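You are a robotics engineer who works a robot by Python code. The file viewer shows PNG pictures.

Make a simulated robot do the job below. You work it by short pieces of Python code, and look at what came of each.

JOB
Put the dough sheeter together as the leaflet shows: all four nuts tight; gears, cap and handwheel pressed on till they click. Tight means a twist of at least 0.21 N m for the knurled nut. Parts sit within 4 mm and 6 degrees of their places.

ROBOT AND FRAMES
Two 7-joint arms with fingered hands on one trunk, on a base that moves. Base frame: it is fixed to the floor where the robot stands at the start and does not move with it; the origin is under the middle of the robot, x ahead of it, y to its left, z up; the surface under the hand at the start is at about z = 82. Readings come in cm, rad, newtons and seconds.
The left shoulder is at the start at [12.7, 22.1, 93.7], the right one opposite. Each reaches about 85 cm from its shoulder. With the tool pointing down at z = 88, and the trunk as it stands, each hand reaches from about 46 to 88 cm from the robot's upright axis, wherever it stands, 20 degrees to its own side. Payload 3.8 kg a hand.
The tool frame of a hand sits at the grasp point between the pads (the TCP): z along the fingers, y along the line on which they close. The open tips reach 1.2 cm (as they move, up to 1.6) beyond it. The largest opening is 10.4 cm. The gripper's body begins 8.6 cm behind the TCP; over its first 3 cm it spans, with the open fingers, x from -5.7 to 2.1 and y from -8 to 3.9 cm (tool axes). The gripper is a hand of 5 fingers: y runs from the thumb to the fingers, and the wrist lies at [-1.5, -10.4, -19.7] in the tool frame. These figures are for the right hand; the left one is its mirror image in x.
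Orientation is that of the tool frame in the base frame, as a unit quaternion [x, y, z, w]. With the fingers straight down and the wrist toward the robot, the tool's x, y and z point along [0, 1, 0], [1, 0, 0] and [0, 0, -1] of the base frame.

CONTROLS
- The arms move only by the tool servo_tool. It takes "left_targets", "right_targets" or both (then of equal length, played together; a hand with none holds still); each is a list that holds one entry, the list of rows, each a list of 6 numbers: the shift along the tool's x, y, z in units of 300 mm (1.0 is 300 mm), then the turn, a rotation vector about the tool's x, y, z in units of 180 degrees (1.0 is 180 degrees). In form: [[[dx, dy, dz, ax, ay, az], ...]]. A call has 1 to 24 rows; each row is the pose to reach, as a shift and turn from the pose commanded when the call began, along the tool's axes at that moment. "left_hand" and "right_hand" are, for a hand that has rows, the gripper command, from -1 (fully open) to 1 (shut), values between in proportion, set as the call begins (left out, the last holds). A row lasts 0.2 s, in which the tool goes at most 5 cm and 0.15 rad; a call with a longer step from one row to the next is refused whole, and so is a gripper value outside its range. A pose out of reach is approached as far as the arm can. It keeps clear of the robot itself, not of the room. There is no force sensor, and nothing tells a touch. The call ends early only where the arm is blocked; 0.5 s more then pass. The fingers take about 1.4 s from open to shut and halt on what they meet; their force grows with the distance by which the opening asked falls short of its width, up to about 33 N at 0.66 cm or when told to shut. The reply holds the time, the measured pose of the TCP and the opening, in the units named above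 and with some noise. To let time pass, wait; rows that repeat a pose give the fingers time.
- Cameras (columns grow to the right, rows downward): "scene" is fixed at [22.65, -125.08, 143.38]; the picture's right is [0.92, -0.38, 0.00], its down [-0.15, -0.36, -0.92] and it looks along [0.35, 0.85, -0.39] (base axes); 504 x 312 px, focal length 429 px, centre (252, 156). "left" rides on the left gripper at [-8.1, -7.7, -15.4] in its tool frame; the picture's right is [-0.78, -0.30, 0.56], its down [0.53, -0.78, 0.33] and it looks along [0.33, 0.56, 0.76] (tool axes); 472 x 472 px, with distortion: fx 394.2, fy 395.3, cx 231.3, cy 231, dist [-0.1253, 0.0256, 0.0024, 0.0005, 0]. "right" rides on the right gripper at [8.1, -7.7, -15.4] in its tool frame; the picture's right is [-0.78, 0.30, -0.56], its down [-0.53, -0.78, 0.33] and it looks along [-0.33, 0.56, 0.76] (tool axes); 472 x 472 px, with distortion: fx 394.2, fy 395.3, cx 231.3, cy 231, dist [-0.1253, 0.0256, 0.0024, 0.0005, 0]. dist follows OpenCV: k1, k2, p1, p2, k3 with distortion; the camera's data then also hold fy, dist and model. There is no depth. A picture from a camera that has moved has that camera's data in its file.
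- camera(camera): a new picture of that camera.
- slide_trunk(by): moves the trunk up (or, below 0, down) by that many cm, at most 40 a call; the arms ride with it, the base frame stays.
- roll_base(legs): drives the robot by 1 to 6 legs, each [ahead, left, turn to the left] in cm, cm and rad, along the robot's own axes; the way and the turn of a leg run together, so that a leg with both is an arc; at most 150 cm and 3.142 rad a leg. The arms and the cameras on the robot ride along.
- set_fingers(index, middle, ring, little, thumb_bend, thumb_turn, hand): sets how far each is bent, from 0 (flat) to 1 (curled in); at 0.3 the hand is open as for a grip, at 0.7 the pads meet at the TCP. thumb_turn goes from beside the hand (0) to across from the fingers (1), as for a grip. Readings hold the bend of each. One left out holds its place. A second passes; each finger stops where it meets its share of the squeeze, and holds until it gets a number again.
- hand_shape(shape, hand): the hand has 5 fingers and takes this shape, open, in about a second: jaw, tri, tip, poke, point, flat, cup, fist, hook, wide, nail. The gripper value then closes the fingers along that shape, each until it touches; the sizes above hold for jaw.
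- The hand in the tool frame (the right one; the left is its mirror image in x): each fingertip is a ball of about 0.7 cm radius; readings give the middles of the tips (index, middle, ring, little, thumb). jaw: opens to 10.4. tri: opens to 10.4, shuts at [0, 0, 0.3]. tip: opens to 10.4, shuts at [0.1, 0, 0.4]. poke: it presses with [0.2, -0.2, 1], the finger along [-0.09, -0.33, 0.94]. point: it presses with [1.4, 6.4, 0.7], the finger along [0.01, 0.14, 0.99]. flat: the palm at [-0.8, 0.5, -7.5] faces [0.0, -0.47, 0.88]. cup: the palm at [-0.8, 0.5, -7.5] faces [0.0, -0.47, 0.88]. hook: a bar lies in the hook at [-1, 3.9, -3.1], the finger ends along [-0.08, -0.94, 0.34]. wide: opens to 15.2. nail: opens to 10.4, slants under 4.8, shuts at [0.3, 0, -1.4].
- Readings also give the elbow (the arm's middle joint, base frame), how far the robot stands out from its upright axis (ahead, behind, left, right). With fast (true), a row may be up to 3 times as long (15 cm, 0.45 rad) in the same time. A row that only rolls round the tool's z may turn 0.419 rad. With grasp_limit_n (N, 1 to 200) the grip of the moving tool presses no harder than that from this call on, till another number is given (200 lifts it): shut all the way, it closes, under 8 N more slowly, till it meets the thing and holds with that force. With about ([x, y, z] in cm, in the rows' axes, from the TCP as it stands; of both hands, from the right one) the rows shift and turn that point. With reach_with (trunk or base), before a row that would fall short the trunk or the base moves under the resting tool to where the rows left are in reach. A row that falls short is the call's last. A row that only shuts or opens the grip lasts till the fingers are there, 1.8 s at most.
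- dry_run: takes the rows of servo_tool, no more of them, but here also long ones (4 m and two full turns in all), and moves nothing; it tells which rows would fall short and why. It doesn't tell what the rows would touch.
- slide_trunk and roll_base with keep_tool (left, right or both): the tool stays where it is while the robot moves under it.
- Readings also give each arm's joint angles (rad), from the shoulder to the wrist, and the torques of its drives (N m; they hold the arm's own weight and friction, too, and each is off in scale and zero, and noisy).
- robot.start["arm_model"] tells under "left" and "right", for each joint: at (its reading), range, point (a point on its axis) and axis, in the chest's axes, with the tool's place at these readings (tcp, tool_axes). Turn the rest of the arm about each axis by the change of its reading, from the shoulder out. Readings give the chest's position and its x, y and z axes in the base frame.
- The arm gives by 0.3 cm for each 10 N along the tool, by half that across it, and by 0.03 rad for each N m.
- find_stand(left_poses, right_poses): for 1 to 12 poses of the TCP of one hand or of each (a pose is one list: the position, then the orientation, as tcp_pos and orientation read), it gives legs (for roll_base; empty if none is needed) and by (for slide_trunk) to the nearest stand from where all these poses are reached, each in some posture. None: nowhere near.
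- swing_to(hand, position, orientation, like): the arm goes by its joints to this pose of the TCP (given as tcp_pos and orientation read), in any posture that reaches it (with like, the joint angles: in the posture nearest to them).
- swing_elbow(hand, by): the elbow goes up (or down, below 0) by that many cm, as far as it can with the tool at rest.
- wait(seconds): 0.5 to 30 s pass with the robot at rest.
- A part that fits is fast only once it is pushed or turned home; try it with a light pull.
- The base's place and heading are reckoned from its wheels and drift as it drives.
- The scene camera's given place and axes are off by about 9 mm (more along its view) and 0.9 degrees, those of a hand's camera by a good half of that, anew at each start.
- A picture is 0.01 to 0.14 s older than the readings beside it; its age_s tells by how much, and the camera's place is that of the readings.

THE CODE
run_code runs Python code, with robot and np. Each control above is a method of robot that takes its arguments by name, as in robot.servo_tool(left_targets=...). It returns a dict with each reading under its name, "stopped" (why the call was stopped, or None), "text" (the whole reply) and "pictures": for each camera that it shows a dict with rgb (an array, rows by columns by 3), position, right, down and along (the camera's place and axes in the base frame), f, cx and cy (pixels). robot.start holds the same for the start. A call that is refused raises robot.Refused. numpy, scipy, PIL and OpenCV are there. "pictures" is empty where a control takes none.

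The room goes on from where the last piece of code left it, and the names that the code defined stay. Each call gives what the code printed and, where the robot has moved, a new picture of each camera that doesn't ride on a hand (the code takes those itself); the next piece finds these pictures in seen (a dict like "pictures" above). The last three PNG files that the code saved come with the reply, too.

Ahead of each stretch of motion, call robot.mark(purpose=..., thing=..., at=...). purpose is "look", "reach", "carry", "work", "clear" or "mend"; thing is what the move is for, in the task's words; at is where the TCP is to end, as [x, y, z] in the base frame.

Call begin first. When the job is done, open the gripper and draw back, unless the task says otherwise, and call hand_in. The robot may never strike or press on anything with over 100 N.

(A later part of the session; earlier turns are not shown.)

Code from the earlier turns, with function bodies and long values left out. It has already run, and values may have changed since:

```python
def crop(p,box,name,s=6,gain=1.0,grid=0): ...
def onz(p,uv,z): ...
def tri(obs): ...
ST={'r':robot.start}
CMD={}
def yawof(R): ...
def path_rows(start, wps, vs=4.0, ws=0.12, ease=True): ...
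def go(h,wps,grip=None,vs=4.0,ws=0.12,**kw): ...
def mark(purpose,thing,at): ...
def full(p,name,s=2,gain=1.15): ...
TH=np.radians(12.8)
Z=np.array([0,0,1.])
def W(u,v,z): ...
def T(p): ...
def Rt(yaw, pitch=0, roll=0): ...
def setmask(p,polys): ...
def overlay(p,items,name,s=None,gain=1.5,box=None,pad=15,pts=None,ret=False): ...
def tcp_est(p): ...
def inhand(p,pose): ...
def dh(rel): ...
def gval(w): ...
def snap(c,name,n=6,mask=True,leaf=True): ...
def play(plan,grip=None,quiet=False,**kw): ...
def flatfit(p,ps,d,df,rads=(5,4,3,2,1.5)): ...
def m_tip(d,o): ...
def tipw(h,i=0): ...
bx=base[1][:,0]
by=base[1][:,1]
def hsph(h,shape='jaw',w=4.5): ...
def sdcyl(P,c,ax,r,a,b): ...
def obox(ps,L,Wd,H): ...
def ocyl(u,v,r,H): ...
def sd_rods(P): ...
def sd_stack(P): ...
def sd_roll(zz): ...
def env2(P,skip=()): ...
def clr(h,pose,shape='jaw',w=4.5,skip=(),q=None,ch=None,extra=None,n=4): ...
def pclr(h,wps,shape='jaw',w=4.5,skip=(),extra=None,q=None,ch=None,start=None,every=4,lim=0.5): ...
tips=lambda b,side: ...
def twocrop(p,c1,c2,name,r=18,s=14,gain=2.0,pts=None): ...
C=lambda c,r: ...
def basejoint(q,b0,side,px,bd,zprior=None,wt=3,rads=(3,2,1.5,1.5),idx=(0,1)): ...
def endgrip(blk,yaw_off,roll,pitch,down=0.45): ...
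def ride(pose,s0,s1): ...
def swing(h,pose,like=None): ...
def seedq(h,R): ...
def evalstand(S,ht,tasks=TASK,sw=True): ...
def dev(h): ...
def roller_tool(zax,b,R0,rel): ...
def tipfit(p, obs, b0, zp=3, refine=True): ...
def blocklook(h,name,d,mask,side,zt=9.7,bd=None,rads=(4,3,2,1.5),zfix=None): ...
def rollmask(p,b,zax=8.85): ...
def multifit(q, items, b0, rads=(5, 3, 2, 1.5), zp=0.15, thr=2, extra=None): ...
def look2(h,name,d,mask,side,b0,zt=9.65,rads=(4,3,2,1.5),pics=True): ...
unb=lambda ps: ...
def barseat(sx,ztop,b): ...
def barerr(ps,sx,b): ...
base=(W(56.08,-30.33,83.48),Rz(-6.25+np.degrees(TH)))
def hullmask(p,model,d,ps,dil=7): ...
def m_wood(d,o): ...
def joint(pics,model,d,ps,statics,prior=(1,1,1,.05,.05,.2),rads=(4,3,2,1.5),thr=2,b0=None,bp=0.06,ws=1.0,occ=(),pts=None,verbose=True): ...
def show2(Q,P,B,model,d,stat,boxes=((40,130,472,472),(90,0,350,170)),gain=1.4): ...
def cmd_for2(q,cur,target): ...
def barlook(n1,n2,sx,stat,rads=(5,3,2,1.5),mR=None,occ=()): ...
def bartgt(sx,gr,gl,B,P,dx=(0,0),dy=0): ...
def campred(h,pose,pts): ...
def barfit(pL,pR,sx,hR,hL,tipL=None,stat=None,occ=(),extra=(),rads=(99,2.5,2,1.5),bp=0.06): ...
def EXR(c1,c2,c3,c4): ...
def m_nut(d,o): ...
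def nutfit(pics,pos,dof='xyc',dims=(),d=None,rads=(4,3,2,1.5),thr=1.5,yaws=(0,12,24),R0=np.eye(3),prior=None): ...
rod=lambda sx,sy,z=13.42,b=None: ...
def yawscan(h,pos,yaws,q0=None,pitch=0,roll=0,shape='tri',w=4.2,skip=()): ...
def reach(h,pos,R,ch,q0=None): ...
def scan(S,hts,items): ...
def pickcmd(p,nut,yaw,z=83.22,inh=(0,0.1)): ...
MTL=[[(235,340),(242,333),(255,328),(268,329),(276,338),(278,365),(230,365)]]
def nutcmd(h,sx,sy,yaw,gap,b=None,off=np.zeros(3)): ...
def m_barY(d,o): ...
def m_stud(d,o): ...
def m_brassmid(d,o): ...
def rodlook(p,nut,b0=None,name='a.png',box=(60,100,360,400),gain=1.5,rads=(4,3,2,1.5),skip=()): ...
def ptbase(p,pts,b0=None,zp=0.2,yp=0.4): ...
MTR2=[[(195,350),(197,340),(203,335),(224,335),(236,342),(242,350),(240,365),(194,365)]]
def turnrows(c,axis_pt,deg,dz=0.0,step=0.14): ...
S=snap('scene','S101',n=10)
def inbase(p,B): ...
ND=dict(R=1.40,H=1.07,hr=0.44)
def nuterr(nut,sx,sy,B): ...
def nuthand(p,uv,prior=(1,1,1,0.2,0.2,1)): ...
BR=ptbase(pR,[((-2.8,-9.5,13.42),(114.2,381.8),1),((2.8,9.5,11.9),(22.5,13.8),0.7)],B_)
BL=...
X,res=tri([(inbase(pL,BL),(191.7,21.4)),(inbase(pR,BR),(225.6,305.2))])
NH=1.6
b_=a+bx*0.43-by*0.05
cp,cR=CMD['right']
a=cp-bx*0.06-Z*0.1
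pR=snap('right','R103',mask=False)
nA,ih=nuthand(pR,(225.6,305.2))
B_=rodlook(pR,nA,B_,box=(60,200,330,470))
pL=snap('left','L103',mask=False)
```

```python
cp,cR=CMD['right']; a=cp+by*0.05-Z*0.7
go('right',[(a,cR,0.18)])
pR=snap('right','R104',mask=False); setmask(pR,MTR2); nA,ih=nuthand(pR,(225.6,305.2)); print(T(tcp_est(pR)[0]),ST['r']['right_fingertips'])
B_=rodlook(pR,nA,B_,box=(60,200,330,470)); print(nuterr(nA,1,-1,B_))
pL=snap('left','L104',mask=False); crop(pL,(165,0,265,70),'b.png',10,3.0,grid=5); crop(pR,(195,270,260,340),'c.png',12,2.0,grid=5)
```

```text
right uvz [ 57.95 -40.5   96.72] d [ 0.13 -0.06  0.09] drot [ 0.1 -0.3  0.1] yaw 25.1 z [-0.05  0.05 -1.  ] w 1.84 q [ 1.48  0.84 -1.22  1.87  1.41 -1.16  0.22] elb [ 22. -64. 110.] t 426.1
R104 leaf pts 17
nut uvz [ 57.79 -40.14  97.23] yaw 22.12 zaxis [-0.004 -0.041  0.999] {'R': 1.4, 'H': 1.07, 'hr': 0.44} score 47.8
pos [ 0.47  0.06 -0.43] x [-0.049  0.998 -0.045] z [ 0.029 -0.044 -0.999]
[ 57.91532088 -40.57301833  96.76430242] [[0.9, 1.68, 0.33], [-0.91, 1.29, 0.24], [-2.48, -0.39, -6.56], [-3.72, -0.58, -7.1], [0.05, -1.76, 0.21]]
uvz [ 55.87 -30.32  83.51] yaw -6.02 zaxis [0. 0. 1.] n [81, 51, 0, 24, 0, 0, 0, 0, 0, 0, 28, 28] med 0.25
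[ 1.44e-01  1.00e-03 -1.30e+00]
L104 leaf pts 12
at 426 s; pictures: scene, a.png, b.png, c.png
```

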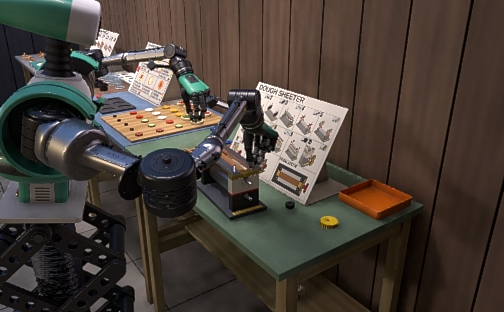

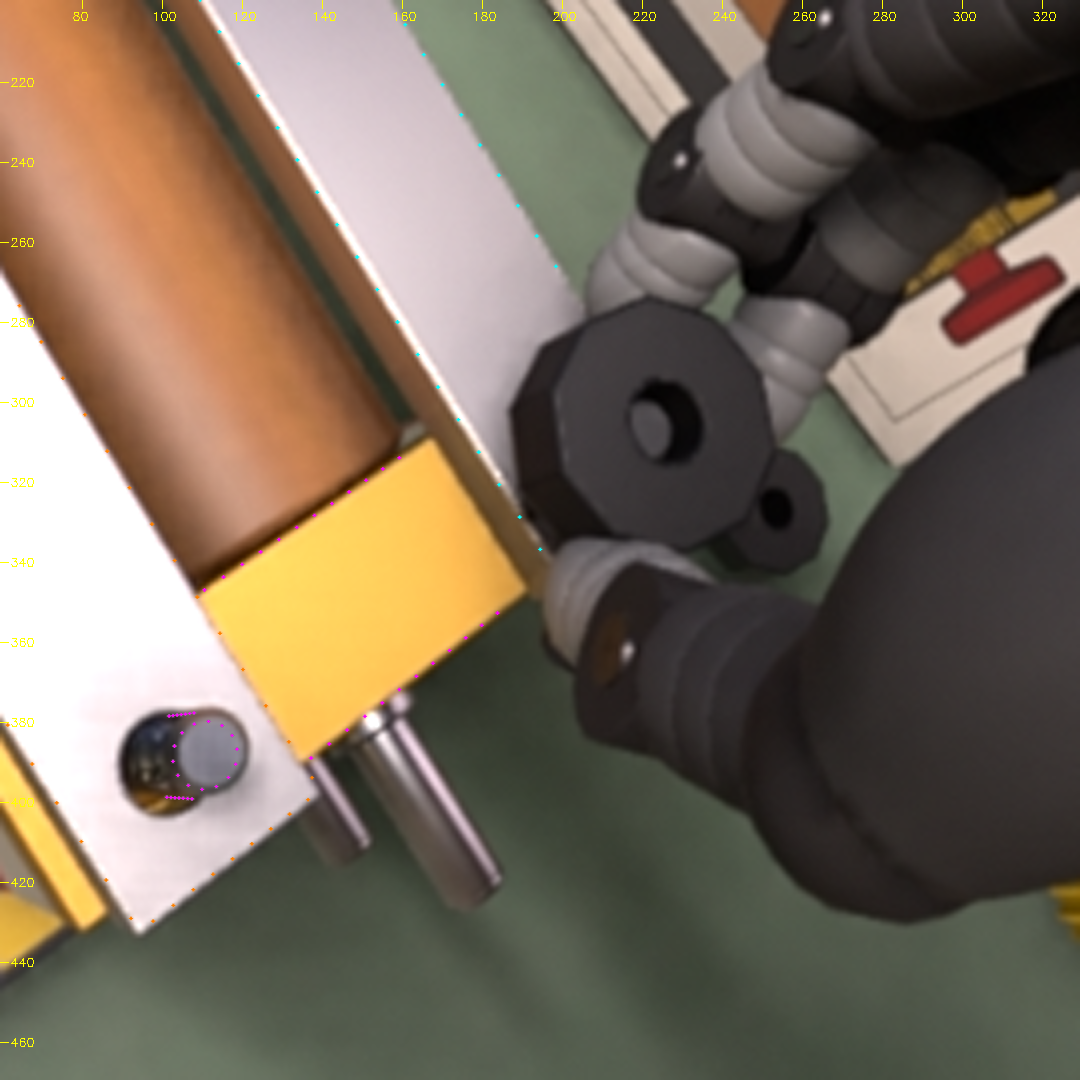

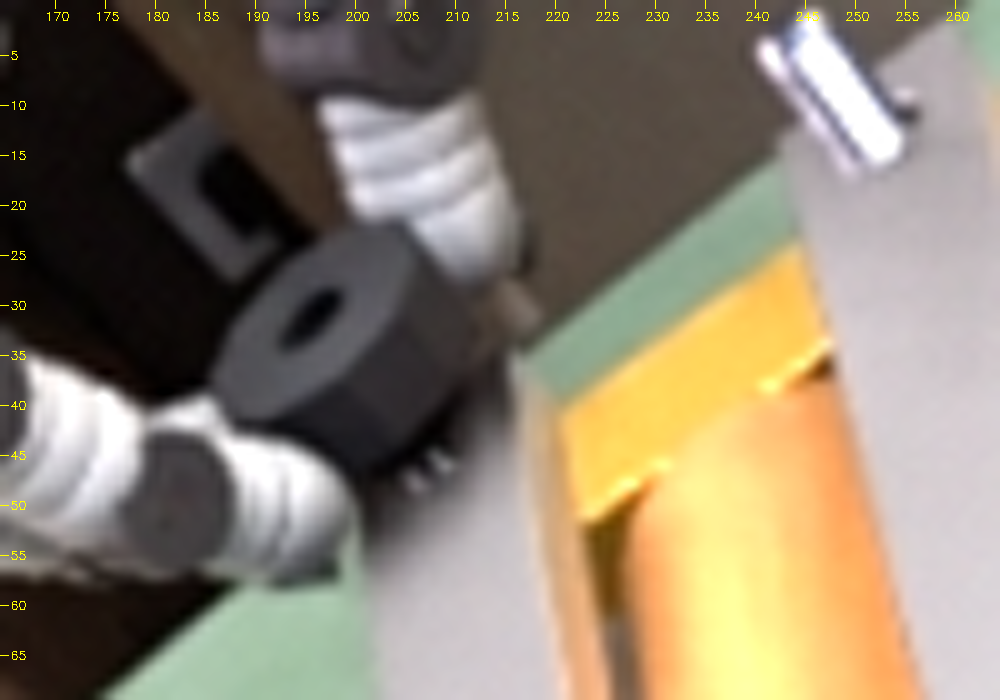

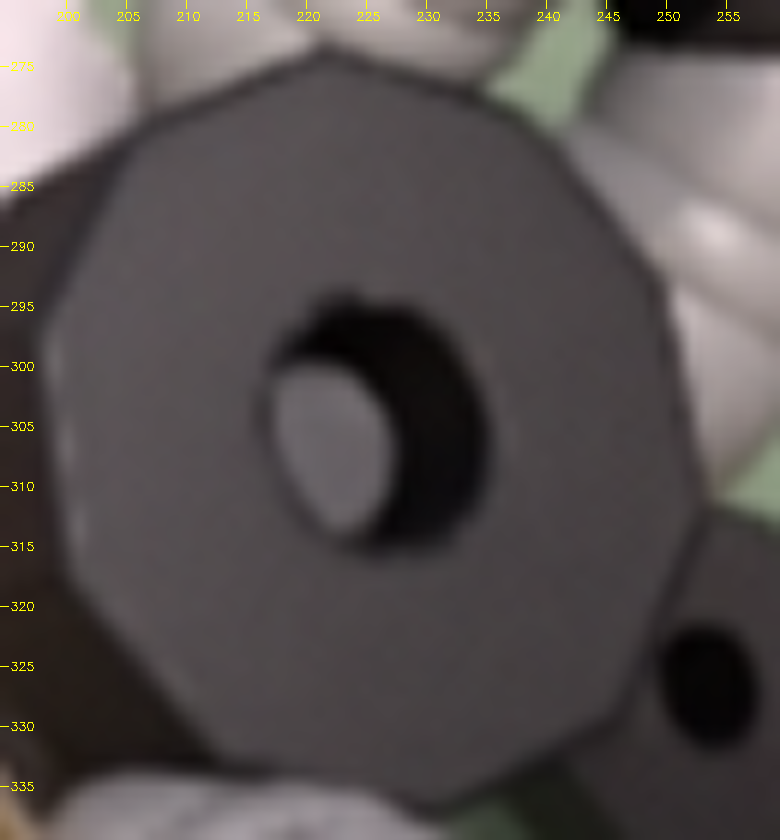

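```python
c=CMD['right']; axp=c[0]+c[1]@(np.array([0.5,0.05,-0.45])); c0=c
mark('work','knurled nut',c[0]-Z*0.1)
rows=turnrows(c,axp,-72,-0.08)
q=pclr('right',[rows[4],rows[-1]],'tri',2.6,skip=('rods',),every=5)
tq0=np.array(ST['r']['right_torques']) if 'right_torques' in ST['r'] else None; print([k for k in ST['r'] if 'orq' in k])
play({'right':rows})
pR=snap('right','R105',mask=False); setmask(pR,MTR2); nA,ih=nuthand(pR,(225.6,305.2)); print(T(tcp_est(pR)[0]),ST['r']['right_fingertips'])
full(pR,'a.png',2,1.4)
pL=snap('left','L105',mask=False); crop(pL,(165,0,265,70),'b.png',10,3.0,grid=5); crop(pR,(195,270,260,340),'c.png',12,2.0,grid=5)
```

```text
[ 57.8 -40.4  96.6] [(0.2, 'barB', 'tip'), (1.3, 'stack', 'tip'), (2.1, 'barF', 'tip')] e 0.000 jm 0.62
[ 57.7 -40.4  96.6] [(0.3, 'barB', 'tip'), (1.3, 'stack', 'tip'), (2.0, 'barF', 'tip')] e 0.000 jm 0.59
[ 57.7 -40.4  96.6] [(0.3, 'barB', 'tip'), (1.3, 'stack', 'tip'), (1.9, 'barF', 'tip')] e 0.000 jm 0.57
[ 57.7 -40.4  96.6] [(0.3, 'barB', 'tip'), (1.3, 'stack', 'tip'), (1.8, 'barF', 'tip')] e 0.000 jm 0.55
[ 57.6 -40.4  96.6] [(0.3, 'barB', 'tip'), (1.2, 'stack', 'tip'), (1.8, 'barF', 'tip')] e 0.000 jm 0.53
[ 57.6 -40.4  96.6] [(0.3, 'barB', 'tip'), (1.2, 'stack', 'tip'), (1.7, 'barF', 'tip')] e 0.000 jm 0.51
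[ 57.6 -40.4  96.6] [(0.3, 'barB', 'tip'), (1.2, 'stack', 'tip'), (1.7, 'barF', 'tip')] e 0.000 jm 0.50
[ 57.5 -40.4  96.6] [(0.3, 'barB', 'tip'), (1.2, 'stack', 'tip'), (1.6, 'wood', 'tip')] e 0.000 jm 0.49
[ 57.5 -40.4  96.6] [(0.3, 'barB', 'tip'), (1.2, 'stack', 'tip'), (1.5, 'wood', 'tip')] e 0.000 jm 0.49
[ 57.5 -40.4  96.6] [(0.3, 'barB', 'tip'), (1.3, 'stack', 'tip'), (1.4, 'wood', 'tip')] e 0.000 jm 0.48
[ 57.4 -40.4  96.6] [(0.3, 'barB', 'tip'), (1.2, 'stack', 'tip'), (1.3, 'wood', 'tip')] e 0.000 jm 0.47
[ 57.4 -40.4  96.6] [(0.3, 'barB', 'tip'), (1.2, 'stack', 'tip'), (1.2, 'wood', 'tip')] e 0.000 jm 0.42
[ 57.4 -40.3  96.6] [(0.2, 'barB', 'tip'), (1.2, 'stack', 'tip'), (1.2, 'wood', 'tip')] e 0.000 jm 0.37
[ 57.3 -40.3  96.6] [(0.2, 'barB', 'tip'), (1.1, 'wood', 'tip'), (1.2, 'stack', 'tip')] e 0.000 jm 0.31
[ 57.3 -40.3  96.6] [(0.1, 'barB', 'tip'), (1.1, 'wood', 'tip'), (1.2, 'stack', 'tip')] e 0.000 jm 0.26
[ 57.3 -40.3  96.5] [(0.1, 'barB', 'tip'), (1.1, 'wood', 'tip'), (1.2, 'stack', 'tip')] e 0.000 jm 0.20
q [ 1.56  0.61 -1.33  1.98  0.87 -1.8   1.68]
['left_joint torques', 'right_joint torques']
right uvz [ 57.34 -40.27  96.68] d [ 0.06 -0.01  0.13] drot [ 0.1 -0.4  0. ] yaw -46.9 z [ 0.04  0.06 -1.  ] w 1.84 q [ 1.56  0.61 -1.33  1.98  0.87 -1.8   1.69] elb [ 28. -60. 110.] t 428.4
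R105 leaf pts 4
nut uvz [ 57.81 -40.14  97.2 ] yaw 21.29 zaxis [0.015 0.005 1.   ] {'R': 1.4, 'H': 1.07, 'hr': 0.44} score 49.8
pos [ 0.51  0.09 -0.48] x [0.927 0.369 0.072] z [ 0.083 -0.016 -0.996]
[ 57.3938692  -40.38390805  96.68163793] [[0.9, 1.68, 0.33], [-0.98, 1.2, 0.25], [-2.48, -0.39, -6.56], [-3.72, -0.58, -7.1], [-0.02, -1.8, 0.33]]
L105 leaf pts 12
at 428 s; pictures: scene, a.png, b.png, c.png
```

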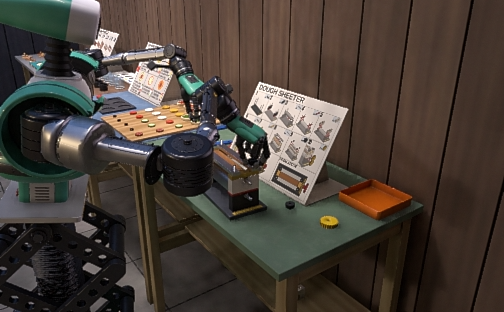

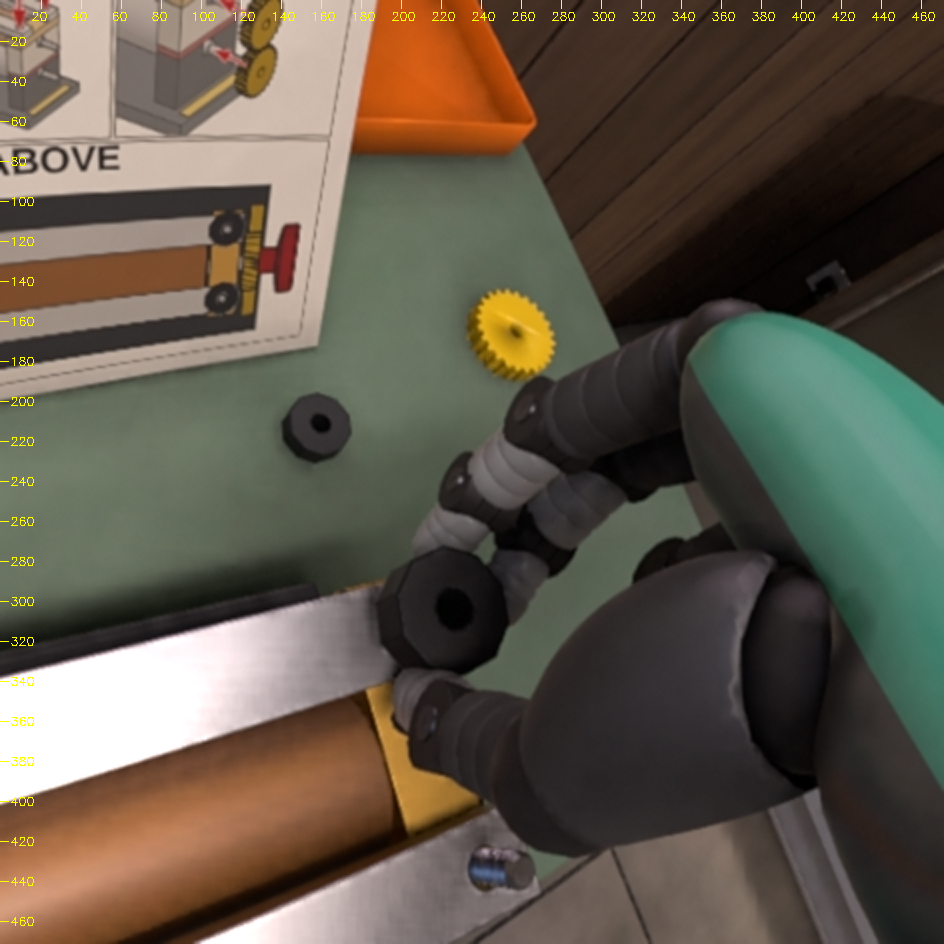

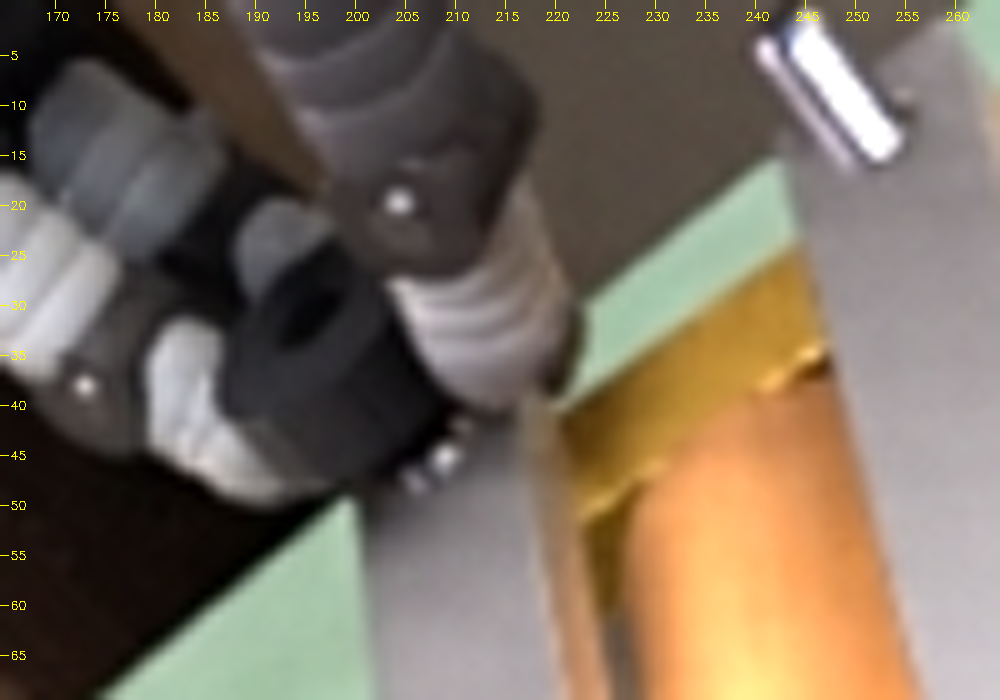

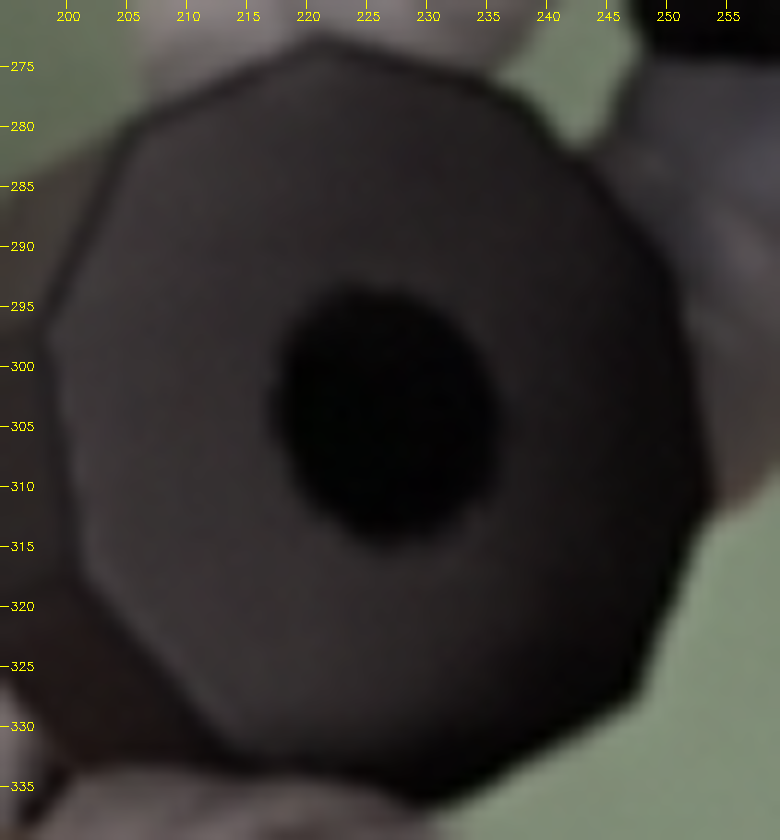

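```python
AX={}; AX[(1,-1)]=W(57.68,-39.99,96.8)
def tq(h): return np.array(ST['r'][h+'_joint torques'])
def rollrows(pos,y0,y1,step=0.3,dz=0):
    n=int(np.ceil(abs(np.radians(y1-y0))/step)); return [(pos+Z*dz*i/n,Rt(y0+(y1-y0)*i/n)) for i in range(1,n+1)]
def cyaw(h): return (yawof(CMD[h][1])-np.degrees(TH)+180)%360-180
def rewind(h,pos,y1,w=4.0):
    y0=cyaw(h); play({h:[CMD[h]]},{h:gval(w)},quiet=True,grasp_limit_n=200); rows=[]
    if np.linalg.norm(CMD[h][0]-pos)>1e-3 or CMD[h][1][2,2]>-0.99999: rows=path_rows(CMD[h],[(pos,Rt(y0+5))],0.5,0.12); y0+=5
    return play({h:rows+rollrows(pos,y0,y1,0.33)})
rewind('right',AX[(1,-1)],111.3)
pR=snap('right','R106',mask=False); setmask(pR,[]); nA,ih=nuthand(pR,(228,306)); print(T(tcp_est(pR)[0]),ST['r']['right_fingertips'],tq('right'))
B_=rodlook(pR,nA,base,box=(80,100,370,400)); print(nuterr(nA,1,-1,B_))
```

```text
right uvz [ 57.54 -39.96  96.9 ] d [-0.14  0.03  0.1 ] drot [0.  0.3 0.1] yaw 111.4 z [-0.  0. -1.] w 4.06 q [ 1.55  0.45 -1.2   1.19  1.98 -1.77 -1.48] elb [ 31. -57. 111.] t 432.9
R106 leaf pts 0
nut uvz [ 57.3  -40.62  98.06] yaw 0.65 zaxis [-0.071  0.076  0.995] {'R': 1.4, 'H': 1.07, 'hr': 0.44} score 10.0
pos [ 0.67 -0.23 -1.21] x [-0.933 -0.353 -0.074] z [ 0.041  0.098 -0.994]
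[ 57.83048742 -40.16013032  96.84883308] [[0.75, 2.76, 0.39], [-0.96, 2.68, 0.32], [-2.54, -0.75, -5.5], [-3.78, -0.81, -6.2], [0.02, -2.79, 0.21]] [19.03 -2.09  5.89  1.88  0.62  0.35 -0.03]
uvz [ 56.08 -30.42  83.44] yaw -6.37 zaxis [0. 0. 1.] n [8, 118, 13, 23, 0, 0, 0, 0, 28, 28, 26, 26] med 0.22
[-0.328 -0.606 -0.39 ]
at 433 s; pictures: scene, a.png
```

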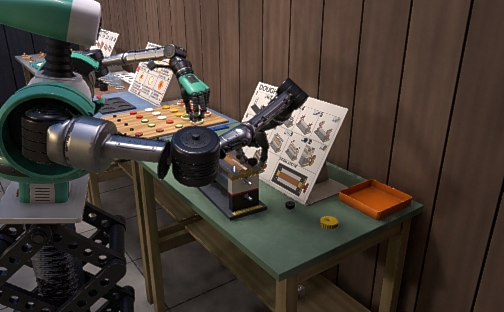

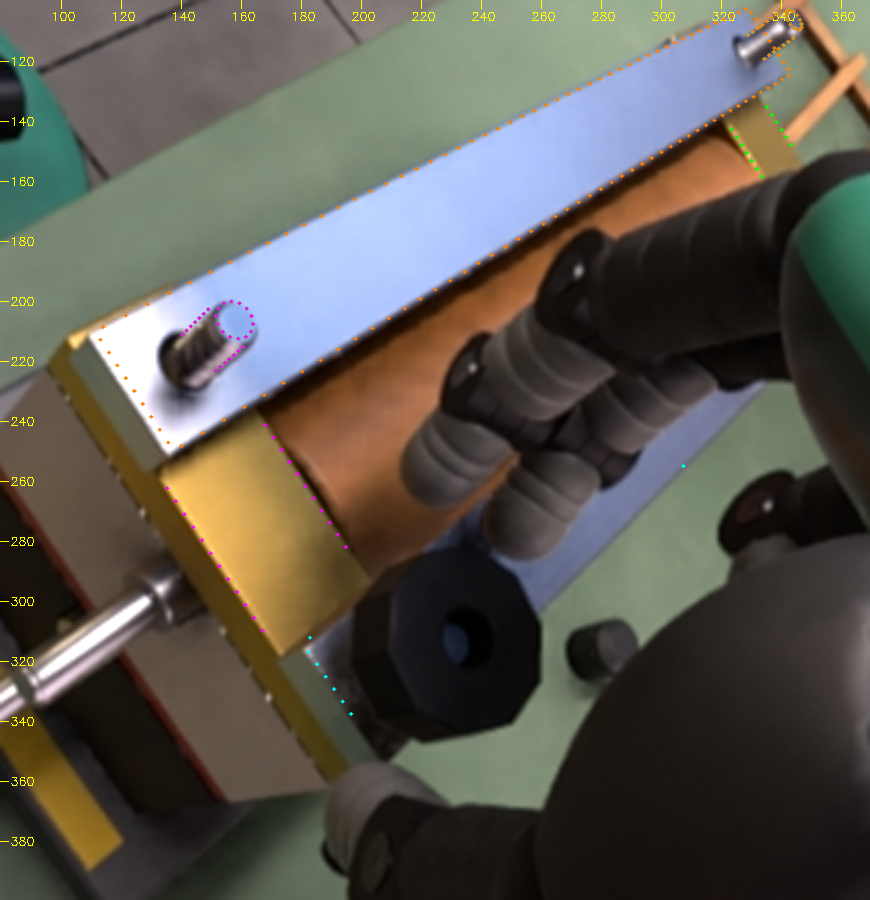

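```python
def holepx(p,uv,r=14):
    g=np.asarray(p['rgb'],np.float32).mean(2); best=None; t=np.linspace(0,2*np.pi,24,endpoint=False)
    from scipy.ndimage import map_coordinates as mc
    for dx in np.arange(-r,r+.1,1):
        for dy in np.arange(-r,r+.1,1):
            f=lambda a,b:mc(g,[uv[1]+dy+b*np.sin(t),uv[0]+dx+a*np.cos(t)],order=1)
            o=f(10.5,12); i=f(6.5,8); s=np.mean(np.clip((o-i)/(o+i+4),-0.3,0.3))-0.3*np.std(o)/(o.mean()+4)
            if best is None or s>best[0]: best=(s,(uv[0]+dx,uv[1]+dy))
    return best[1]
print(holepx(pR,(229,308)))
setmask(pR,[]); nA,ih=nuthand(pR,(235.5,312)); overlay(pR,[(m_nut,ND,nA)],'b.png',gain=3,box=(185,270,275,360),s=10)
B_=rodlook(pR,nA,base,box=(80,100,370,400)); print(nuterr(nA,1,-1,B_))
```

```text
(np.float64(237.0), np.float64(312.0))
nut uvz [ 57.9  -40.13  97.25] yaw 20.91 zaxis [-0.004  0.008  1.   ] {'R': 1.4, 'H': 1.07, 'hr': 0.44} score 59.0
pos [-0.08  0.01 -0.41] x [-1.    -0.008 -0.003] z [ 0.003  0.01  -1.   ]
uvz [ 56.08 -30.42  83.44] yaw -6.37 zaxis [0. 0. 1.] n [9, 118, 13, 24, 0, 0, 0, 0, 28, 28, 26, 26] med 0.23
[ 0.1    0.047 -1.203]
at 433 s; pictures: b.png, a.png
```

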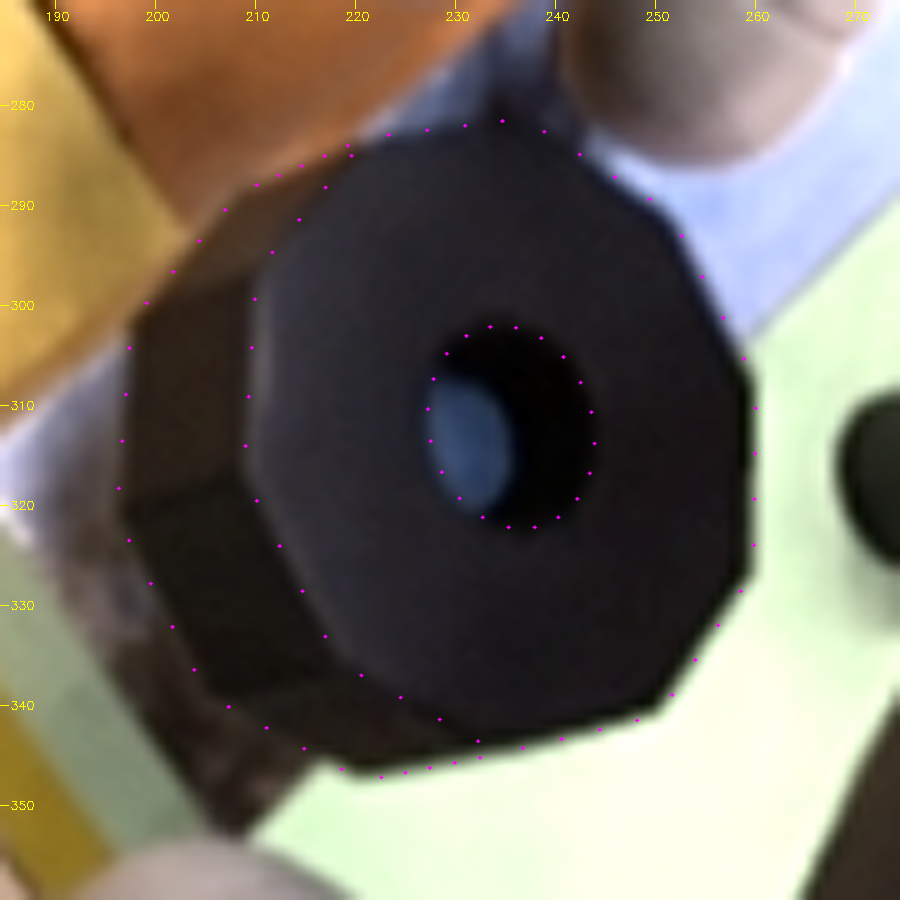

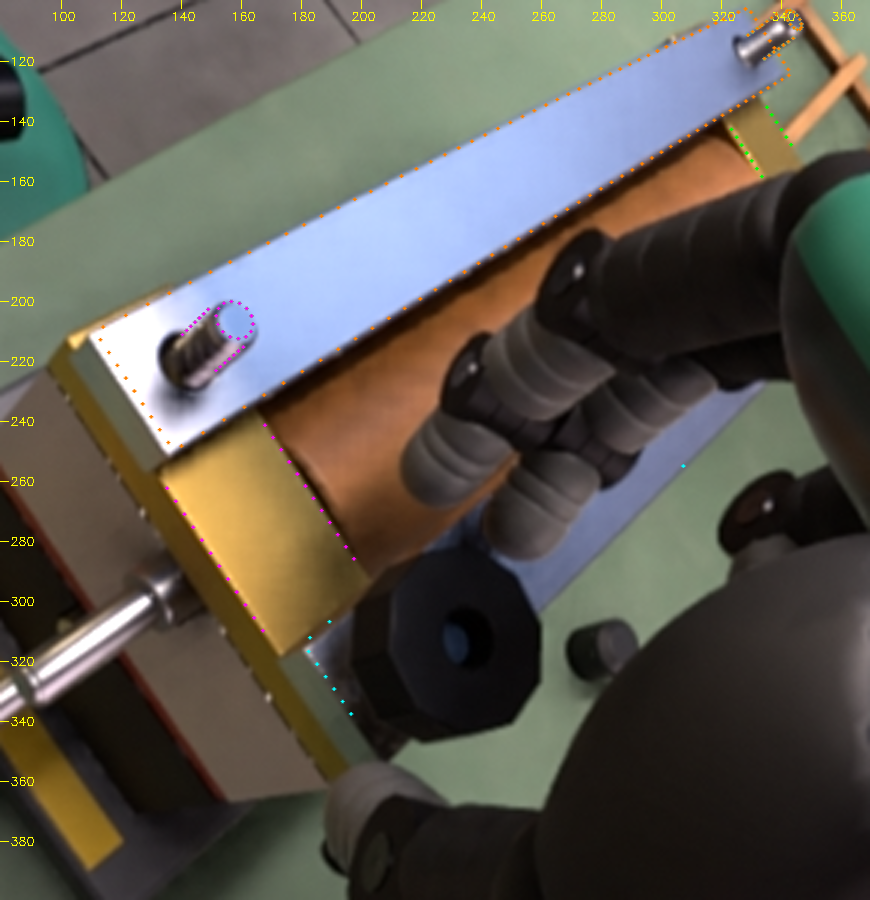

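```python
def stroke(h,y1,dz=-0.15,lim=20,step=0.25):
    play({h:[CMD[h]]},{h:1},quiet=True,grasp_limit_n=lim); print('closed',ST['r'][h+'_gripper_width'],ST['r'][h+'_fingertips'],tq(h))
    pos=CMD[h][0]; y0=cyaw(h); rows=rollrows(pos,y0,y1,step,dz)
    ok=play({h:rows}); print(ST['r'][h+'_fingertips'],tq(h)); return ok
def nutcheck(h,name,mask=None,box=(180,260,290,370)):
    p=snap(h,name,mask=False); setmask(p,mask if mask is not None else (MTR2 if h=='right' else MTL)); uv=holepx(p,(231,308) if h=='right' else (240,307),10); n_,ih=nuthand(p,uv)
    print('tcp',T(tcp_est(p)[0]).round(2),'nut yaw in hand %.1f'%((np.degrees(np.arctan2(ih[1][1,0],ih[1][0,0]))+18)%36-18)); overlay(p,[(m_nut,ND,n_)],'a.png',gain=2.5,box=box,s=8); return p,n_,ih
stroke('right',-48)
pR,nA,ih=nutcheck('right','R107')
pL=snap('left','L107',mask=False); crop(pL,(165,0,265,70),'b.png',10,3.0,grid=5)
```

```text
closed 1.51 [[0.92, 1.37, 0.4], [-0.98, 1.59, 0.51], [-2.51, -0.79, -6.16], [-3.64, -0.83, -6.65], [0.01, -1.76, 0.27]] [18.87 -3.16  6.99  1.61  0.97  0.54 -0.16]
right uvz [ 57.84 -40.01  96.7 ] d [ 0.16 -0.02  0.05] drot [-0.2 -0.2 -0.3] yaw -48.3 z [ 0. -0. -1.] w 1.53 q [ 1.61  0.55 -1.39  1.92  0.87 -1.85  1.7 ] elb [ 30. -59. 112.] t 437.9
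[[0.97, 1.38, 0.34], [-0.98, 1.59, 0.51], [-2.46, -0.56, -6.49], [-3.75, -0.64, -7.12], [0.01, -1.76, 0.27]] [14.67 -0.13  6.45  0.19 -0.9  -0.51 -0.03]
R107 leaf pts 4
nut uvz [ 57.88 -40.24  97.24] yaw 7.82 zaxis [0.018 0.003 1.   ] {'R': 1.4, 'H': 1.07, 'hr': 0.44} score 38.4
pos [-0.14  0.12 -0.43] x [0.829 0.558 0.021] z [ 0.015  0.016 -1.   ]
tcp [ 57.9  -40.05  96.81] nut yaw in hand -2.1
L107 leaf pts 12
at 438 s; pictures: scene, a.png, b.png
```

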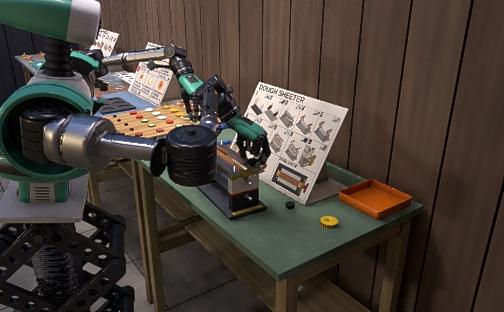

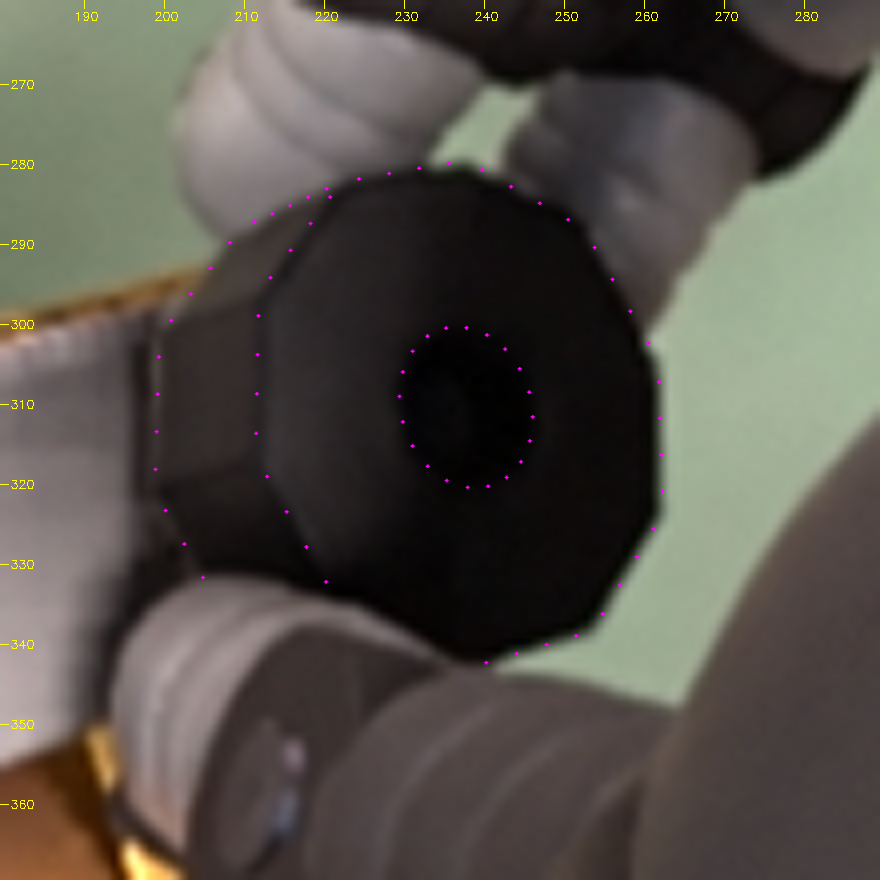

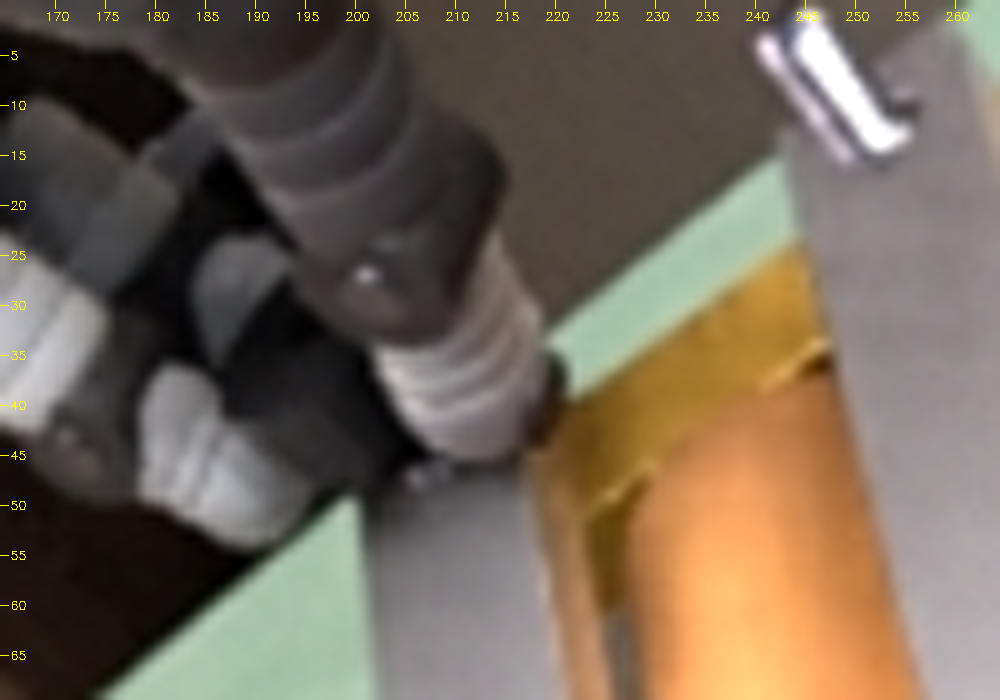

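```python
MTR3=[[(192,350),(195,337),(203,330),(215,330),(226,334),(240,343),(265,346),(265,370),(192,370)]]
AX[(1,-1)]=W(57.68,-40.03,96.72)
rewind('right',AX[(1,-1)],118)
pR,nA,ih=nutcheck('right','R108',mask=[])
crop(pR,(205,280,270,345),'b.png',12,3.0,grid=5)
stroke('right',-48,dz=-0.12)
pR,nA,ih=nutcheck('right','R109',mask=MTR3)
pL=snap('left','L109',mask=False); crop(pL,(165,0,265,70),'c.png',10,3.0,grid=5)
```

```text
right uvz [ 57.65 -40.03  96.81] d [-0.03  0.    0.09] drot [ 0.1  0.1 -0.1] yaw 117.9 z [-0.  0. -1.] w 3.82 q [ 1.58  0.41 -1.24  1.13  2.   -1.83 -1.59] elb [ 32. -56. 111.] t 442.2
R108 leaf pts 1
nut uvz [ 57.85 -40.17  97.11] yaw 7.84 zaxis [-0.018  0.015  1.   ] {'R': 1.4, 'H': 1.07, 'hr': 0.44} score 58.2
pos [-0.13  0.08 -0.38] x [-0.939 -0.343 -0.016] z [ 0.008  0.024 -1.   ]
tcp [ 57.77 -40.3   96.73] nut yaw in hand -16.0
closed 1.98 [[0.9, 1.61, 0.42], [-0.86, 1.59, 0.4], [-2.58, -0.54, -6.32], [-3.68, -0.65, -6.91], [0.0, -1.78, 0.26]] [ 1.918e+01 -3.420e+00  6.780e+00  2.170e+00  1.180e+00  5.000e-01
 -1.000e-02]
right uvz [ 57.88 -39.92  96.65] d [0.2  0.11 0.05] drot [ 0.1 -0.4 -0. ] yaw -48.0 z [ 0.01 -0.   -1.  ] w 1.81 q [ 1.64  0.56 -1.41  1.93  0.89 -1.83  1.71] elb [ 29. -59. 112.] t 447.1
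[[0.9, 1.61, 0.42], [-0.98, 1.58, 0.44], [-2.55, -0.41, -6.5], [-3.66, -0.55, -7.01], [0.05, -1.68, 0.31]] [14.79 -1.76  6.4   0.1  -0.74 -0.32 -0.14]
R109 leaf pts 4
nut uvz [ 57.95 -40.19  97.04] yaw 21.09 zaxis [0.017 0.003 1.   ] {'R': 1.4, 'H': 1.07, 'hr': 0.44} score 40.7
pos [-0.05  0.16 -0.44] x [0.934 0.357 0.023] z [ 0.019  0.014 -1.   ]
tcp [ 57.88 -40.03  96.6 ] nut yaw in hand -15.1
L109 leaf pts 13
at 447 s; pictures: scene, b.png, a.png, c.png
```

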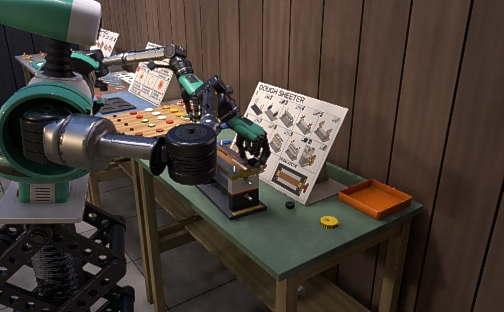

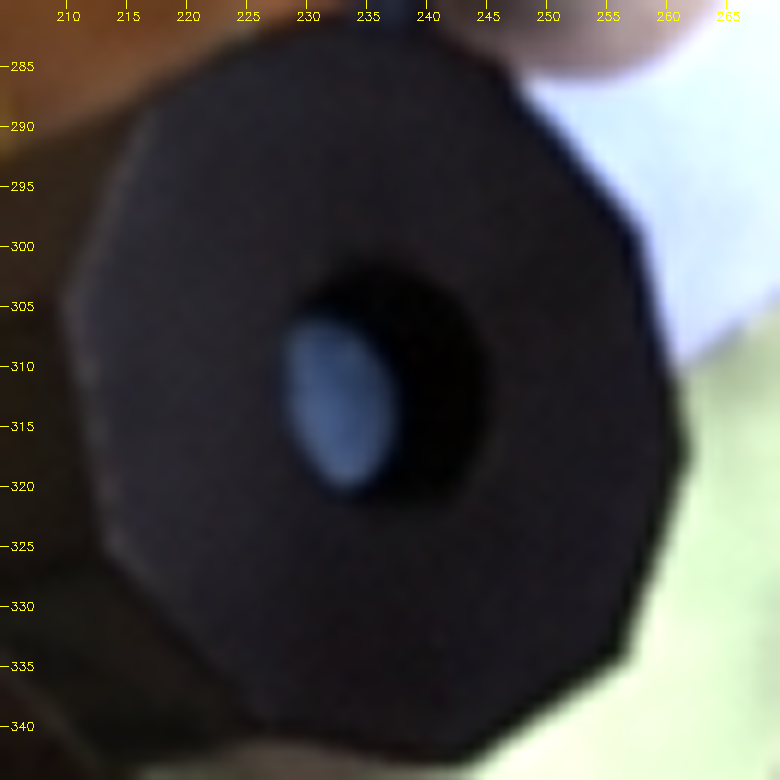

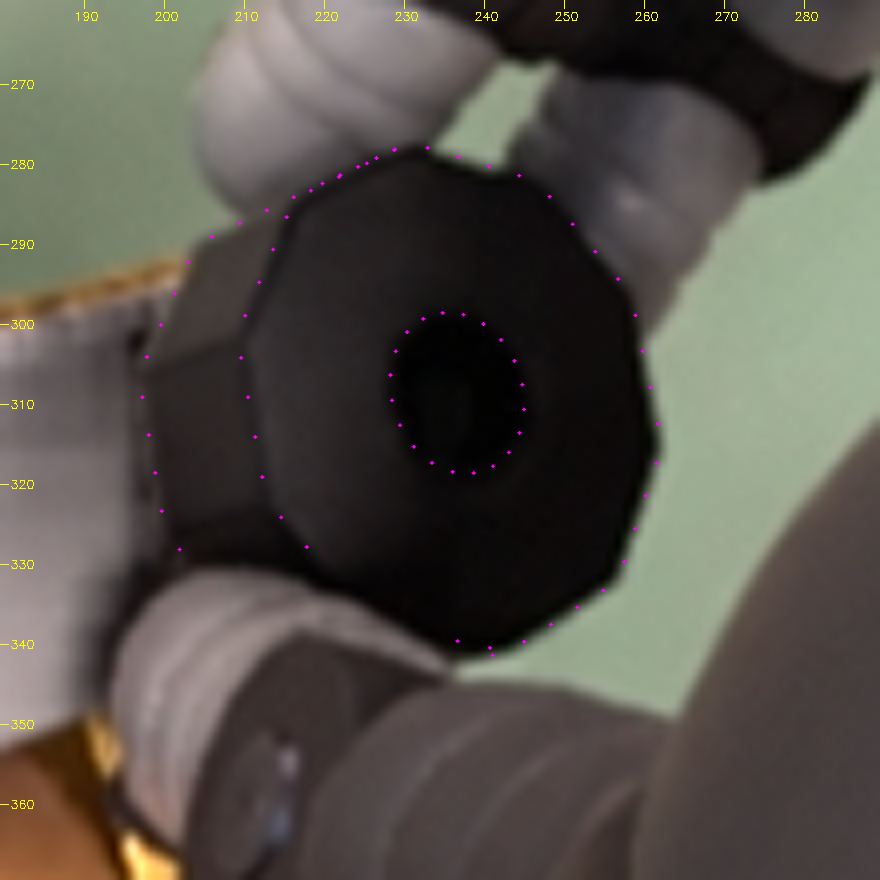

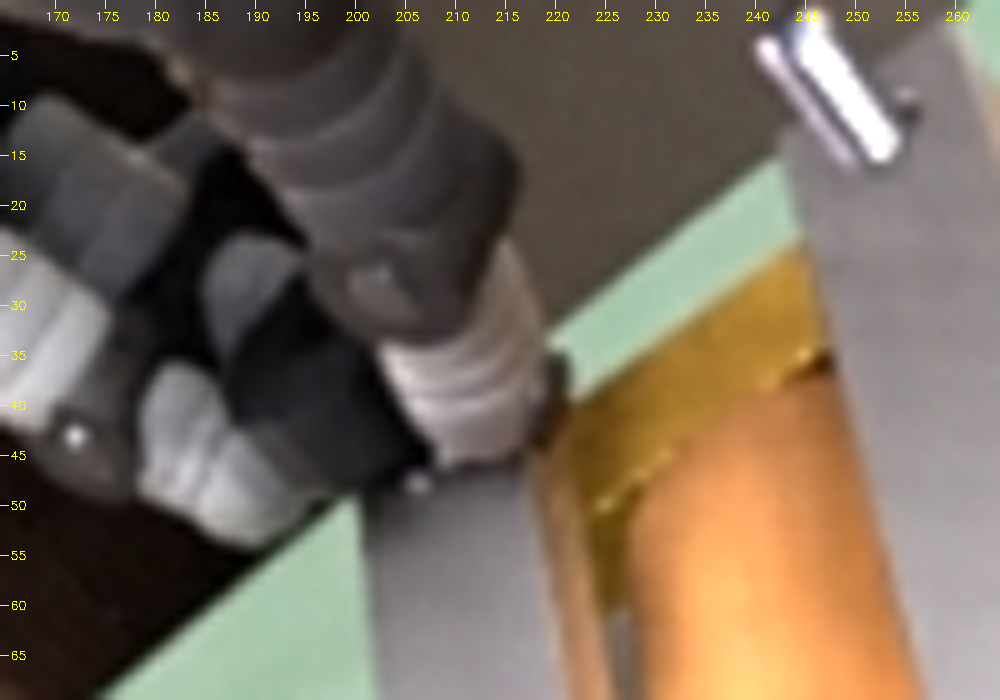

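```python
AX[(1,-1)]=W(57.66,-40.0,96.68)
rewind('right',AX[(1,-1)],120)
pR,nA,ih=nutcheck('right','R110',mask=[])
crop(pR,(205,280,270,345),'b.png',12,3.0,grid=5)
stroke('right',-48,dz=-0.1)
pR,nA,ih=nutcheck('right','R111',mask=MTR3)
pL=snap('left','L111',mask=False); crop(pL,(165,0,265,70),'c.png',10,3.0,grid=5)
```

```text
right uvz [ 57.87 -39.86  96.65] d [ 0.21  0.14 -0.03] drot [-0.2 -0.2 -0.1] yaw 119.9 z [ 0. -0. -1.] w 3.95 q [ 1.59  0.4  -1.25  1.12  1.99 -1.84 -1.62] elb [ 33. -56. 111.] t 451.7
R110 leaf pts 0
nut uvz [ 57.87 -40.03  97.02] yaw 21.27 zaxis [-0.004  0.008  1.   ] {'R': 1.4, 'H': 1.07, 'hr': 0.44} score 53.3
pos [-0.01 -0.03 -0.43] x [-0.988 -0.152  0.001] z [-0.001  0.004 -1.   ]
tcp [ 57.85 -40.01  96.58] nut yaw in hand 8.7
closed 1.8 [[1.04, 1.49, 0.41], [-0.83, 1.49, 0.31], [-2.44, -0.72, -5.97], [-3.64, -0.78, -6.6], [-0.18, -1.91, 0.26]] [18.97 -1.84  6.3   1.03  0.75 -0.26  0.05]
right uvz [ 57.77 -40.11  96.44] d [ 0.11 -0.11 -0.14] drot [-0.2 -0.1 -0.2] yaw -48.2 z [ 0. -0. -1.] w 1.69 q [ 1.66  0.56 -1.44  1.93  0.92 -1.82  1.72] elb [ 30. -59. 112.] t 456.1
[[0.89, 1.52, 0.38], [-0.78, 1.35, 0.32], [-2.4, -0.4, -6.63], [-3.66, -0.62, -7.09], [0.01, -1.8, 0.34]] [15.5  -3.9   6.93  0.35 -0.43  0.69  0.06]
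R111 leaf pts 4
nut uvz [ 57.95 -40.14  96.86] yaw -3.13 zaxis [ 0.007 -0.     1.   ] {'R': 1.4, 'H': 1.07, 'hr': 0.44} score 39.4
pos [ 0.07  0.05 -0.51] x [0.708 0.707 0.008] z [ 0.005  0.006 -1.   ]
tcp [ 57.87 -40.15  96.35] nut yaw in hand 9.0
L111 leaf pts 12
at 456 s; pictures: scene, b.png, a.png, c.png
```

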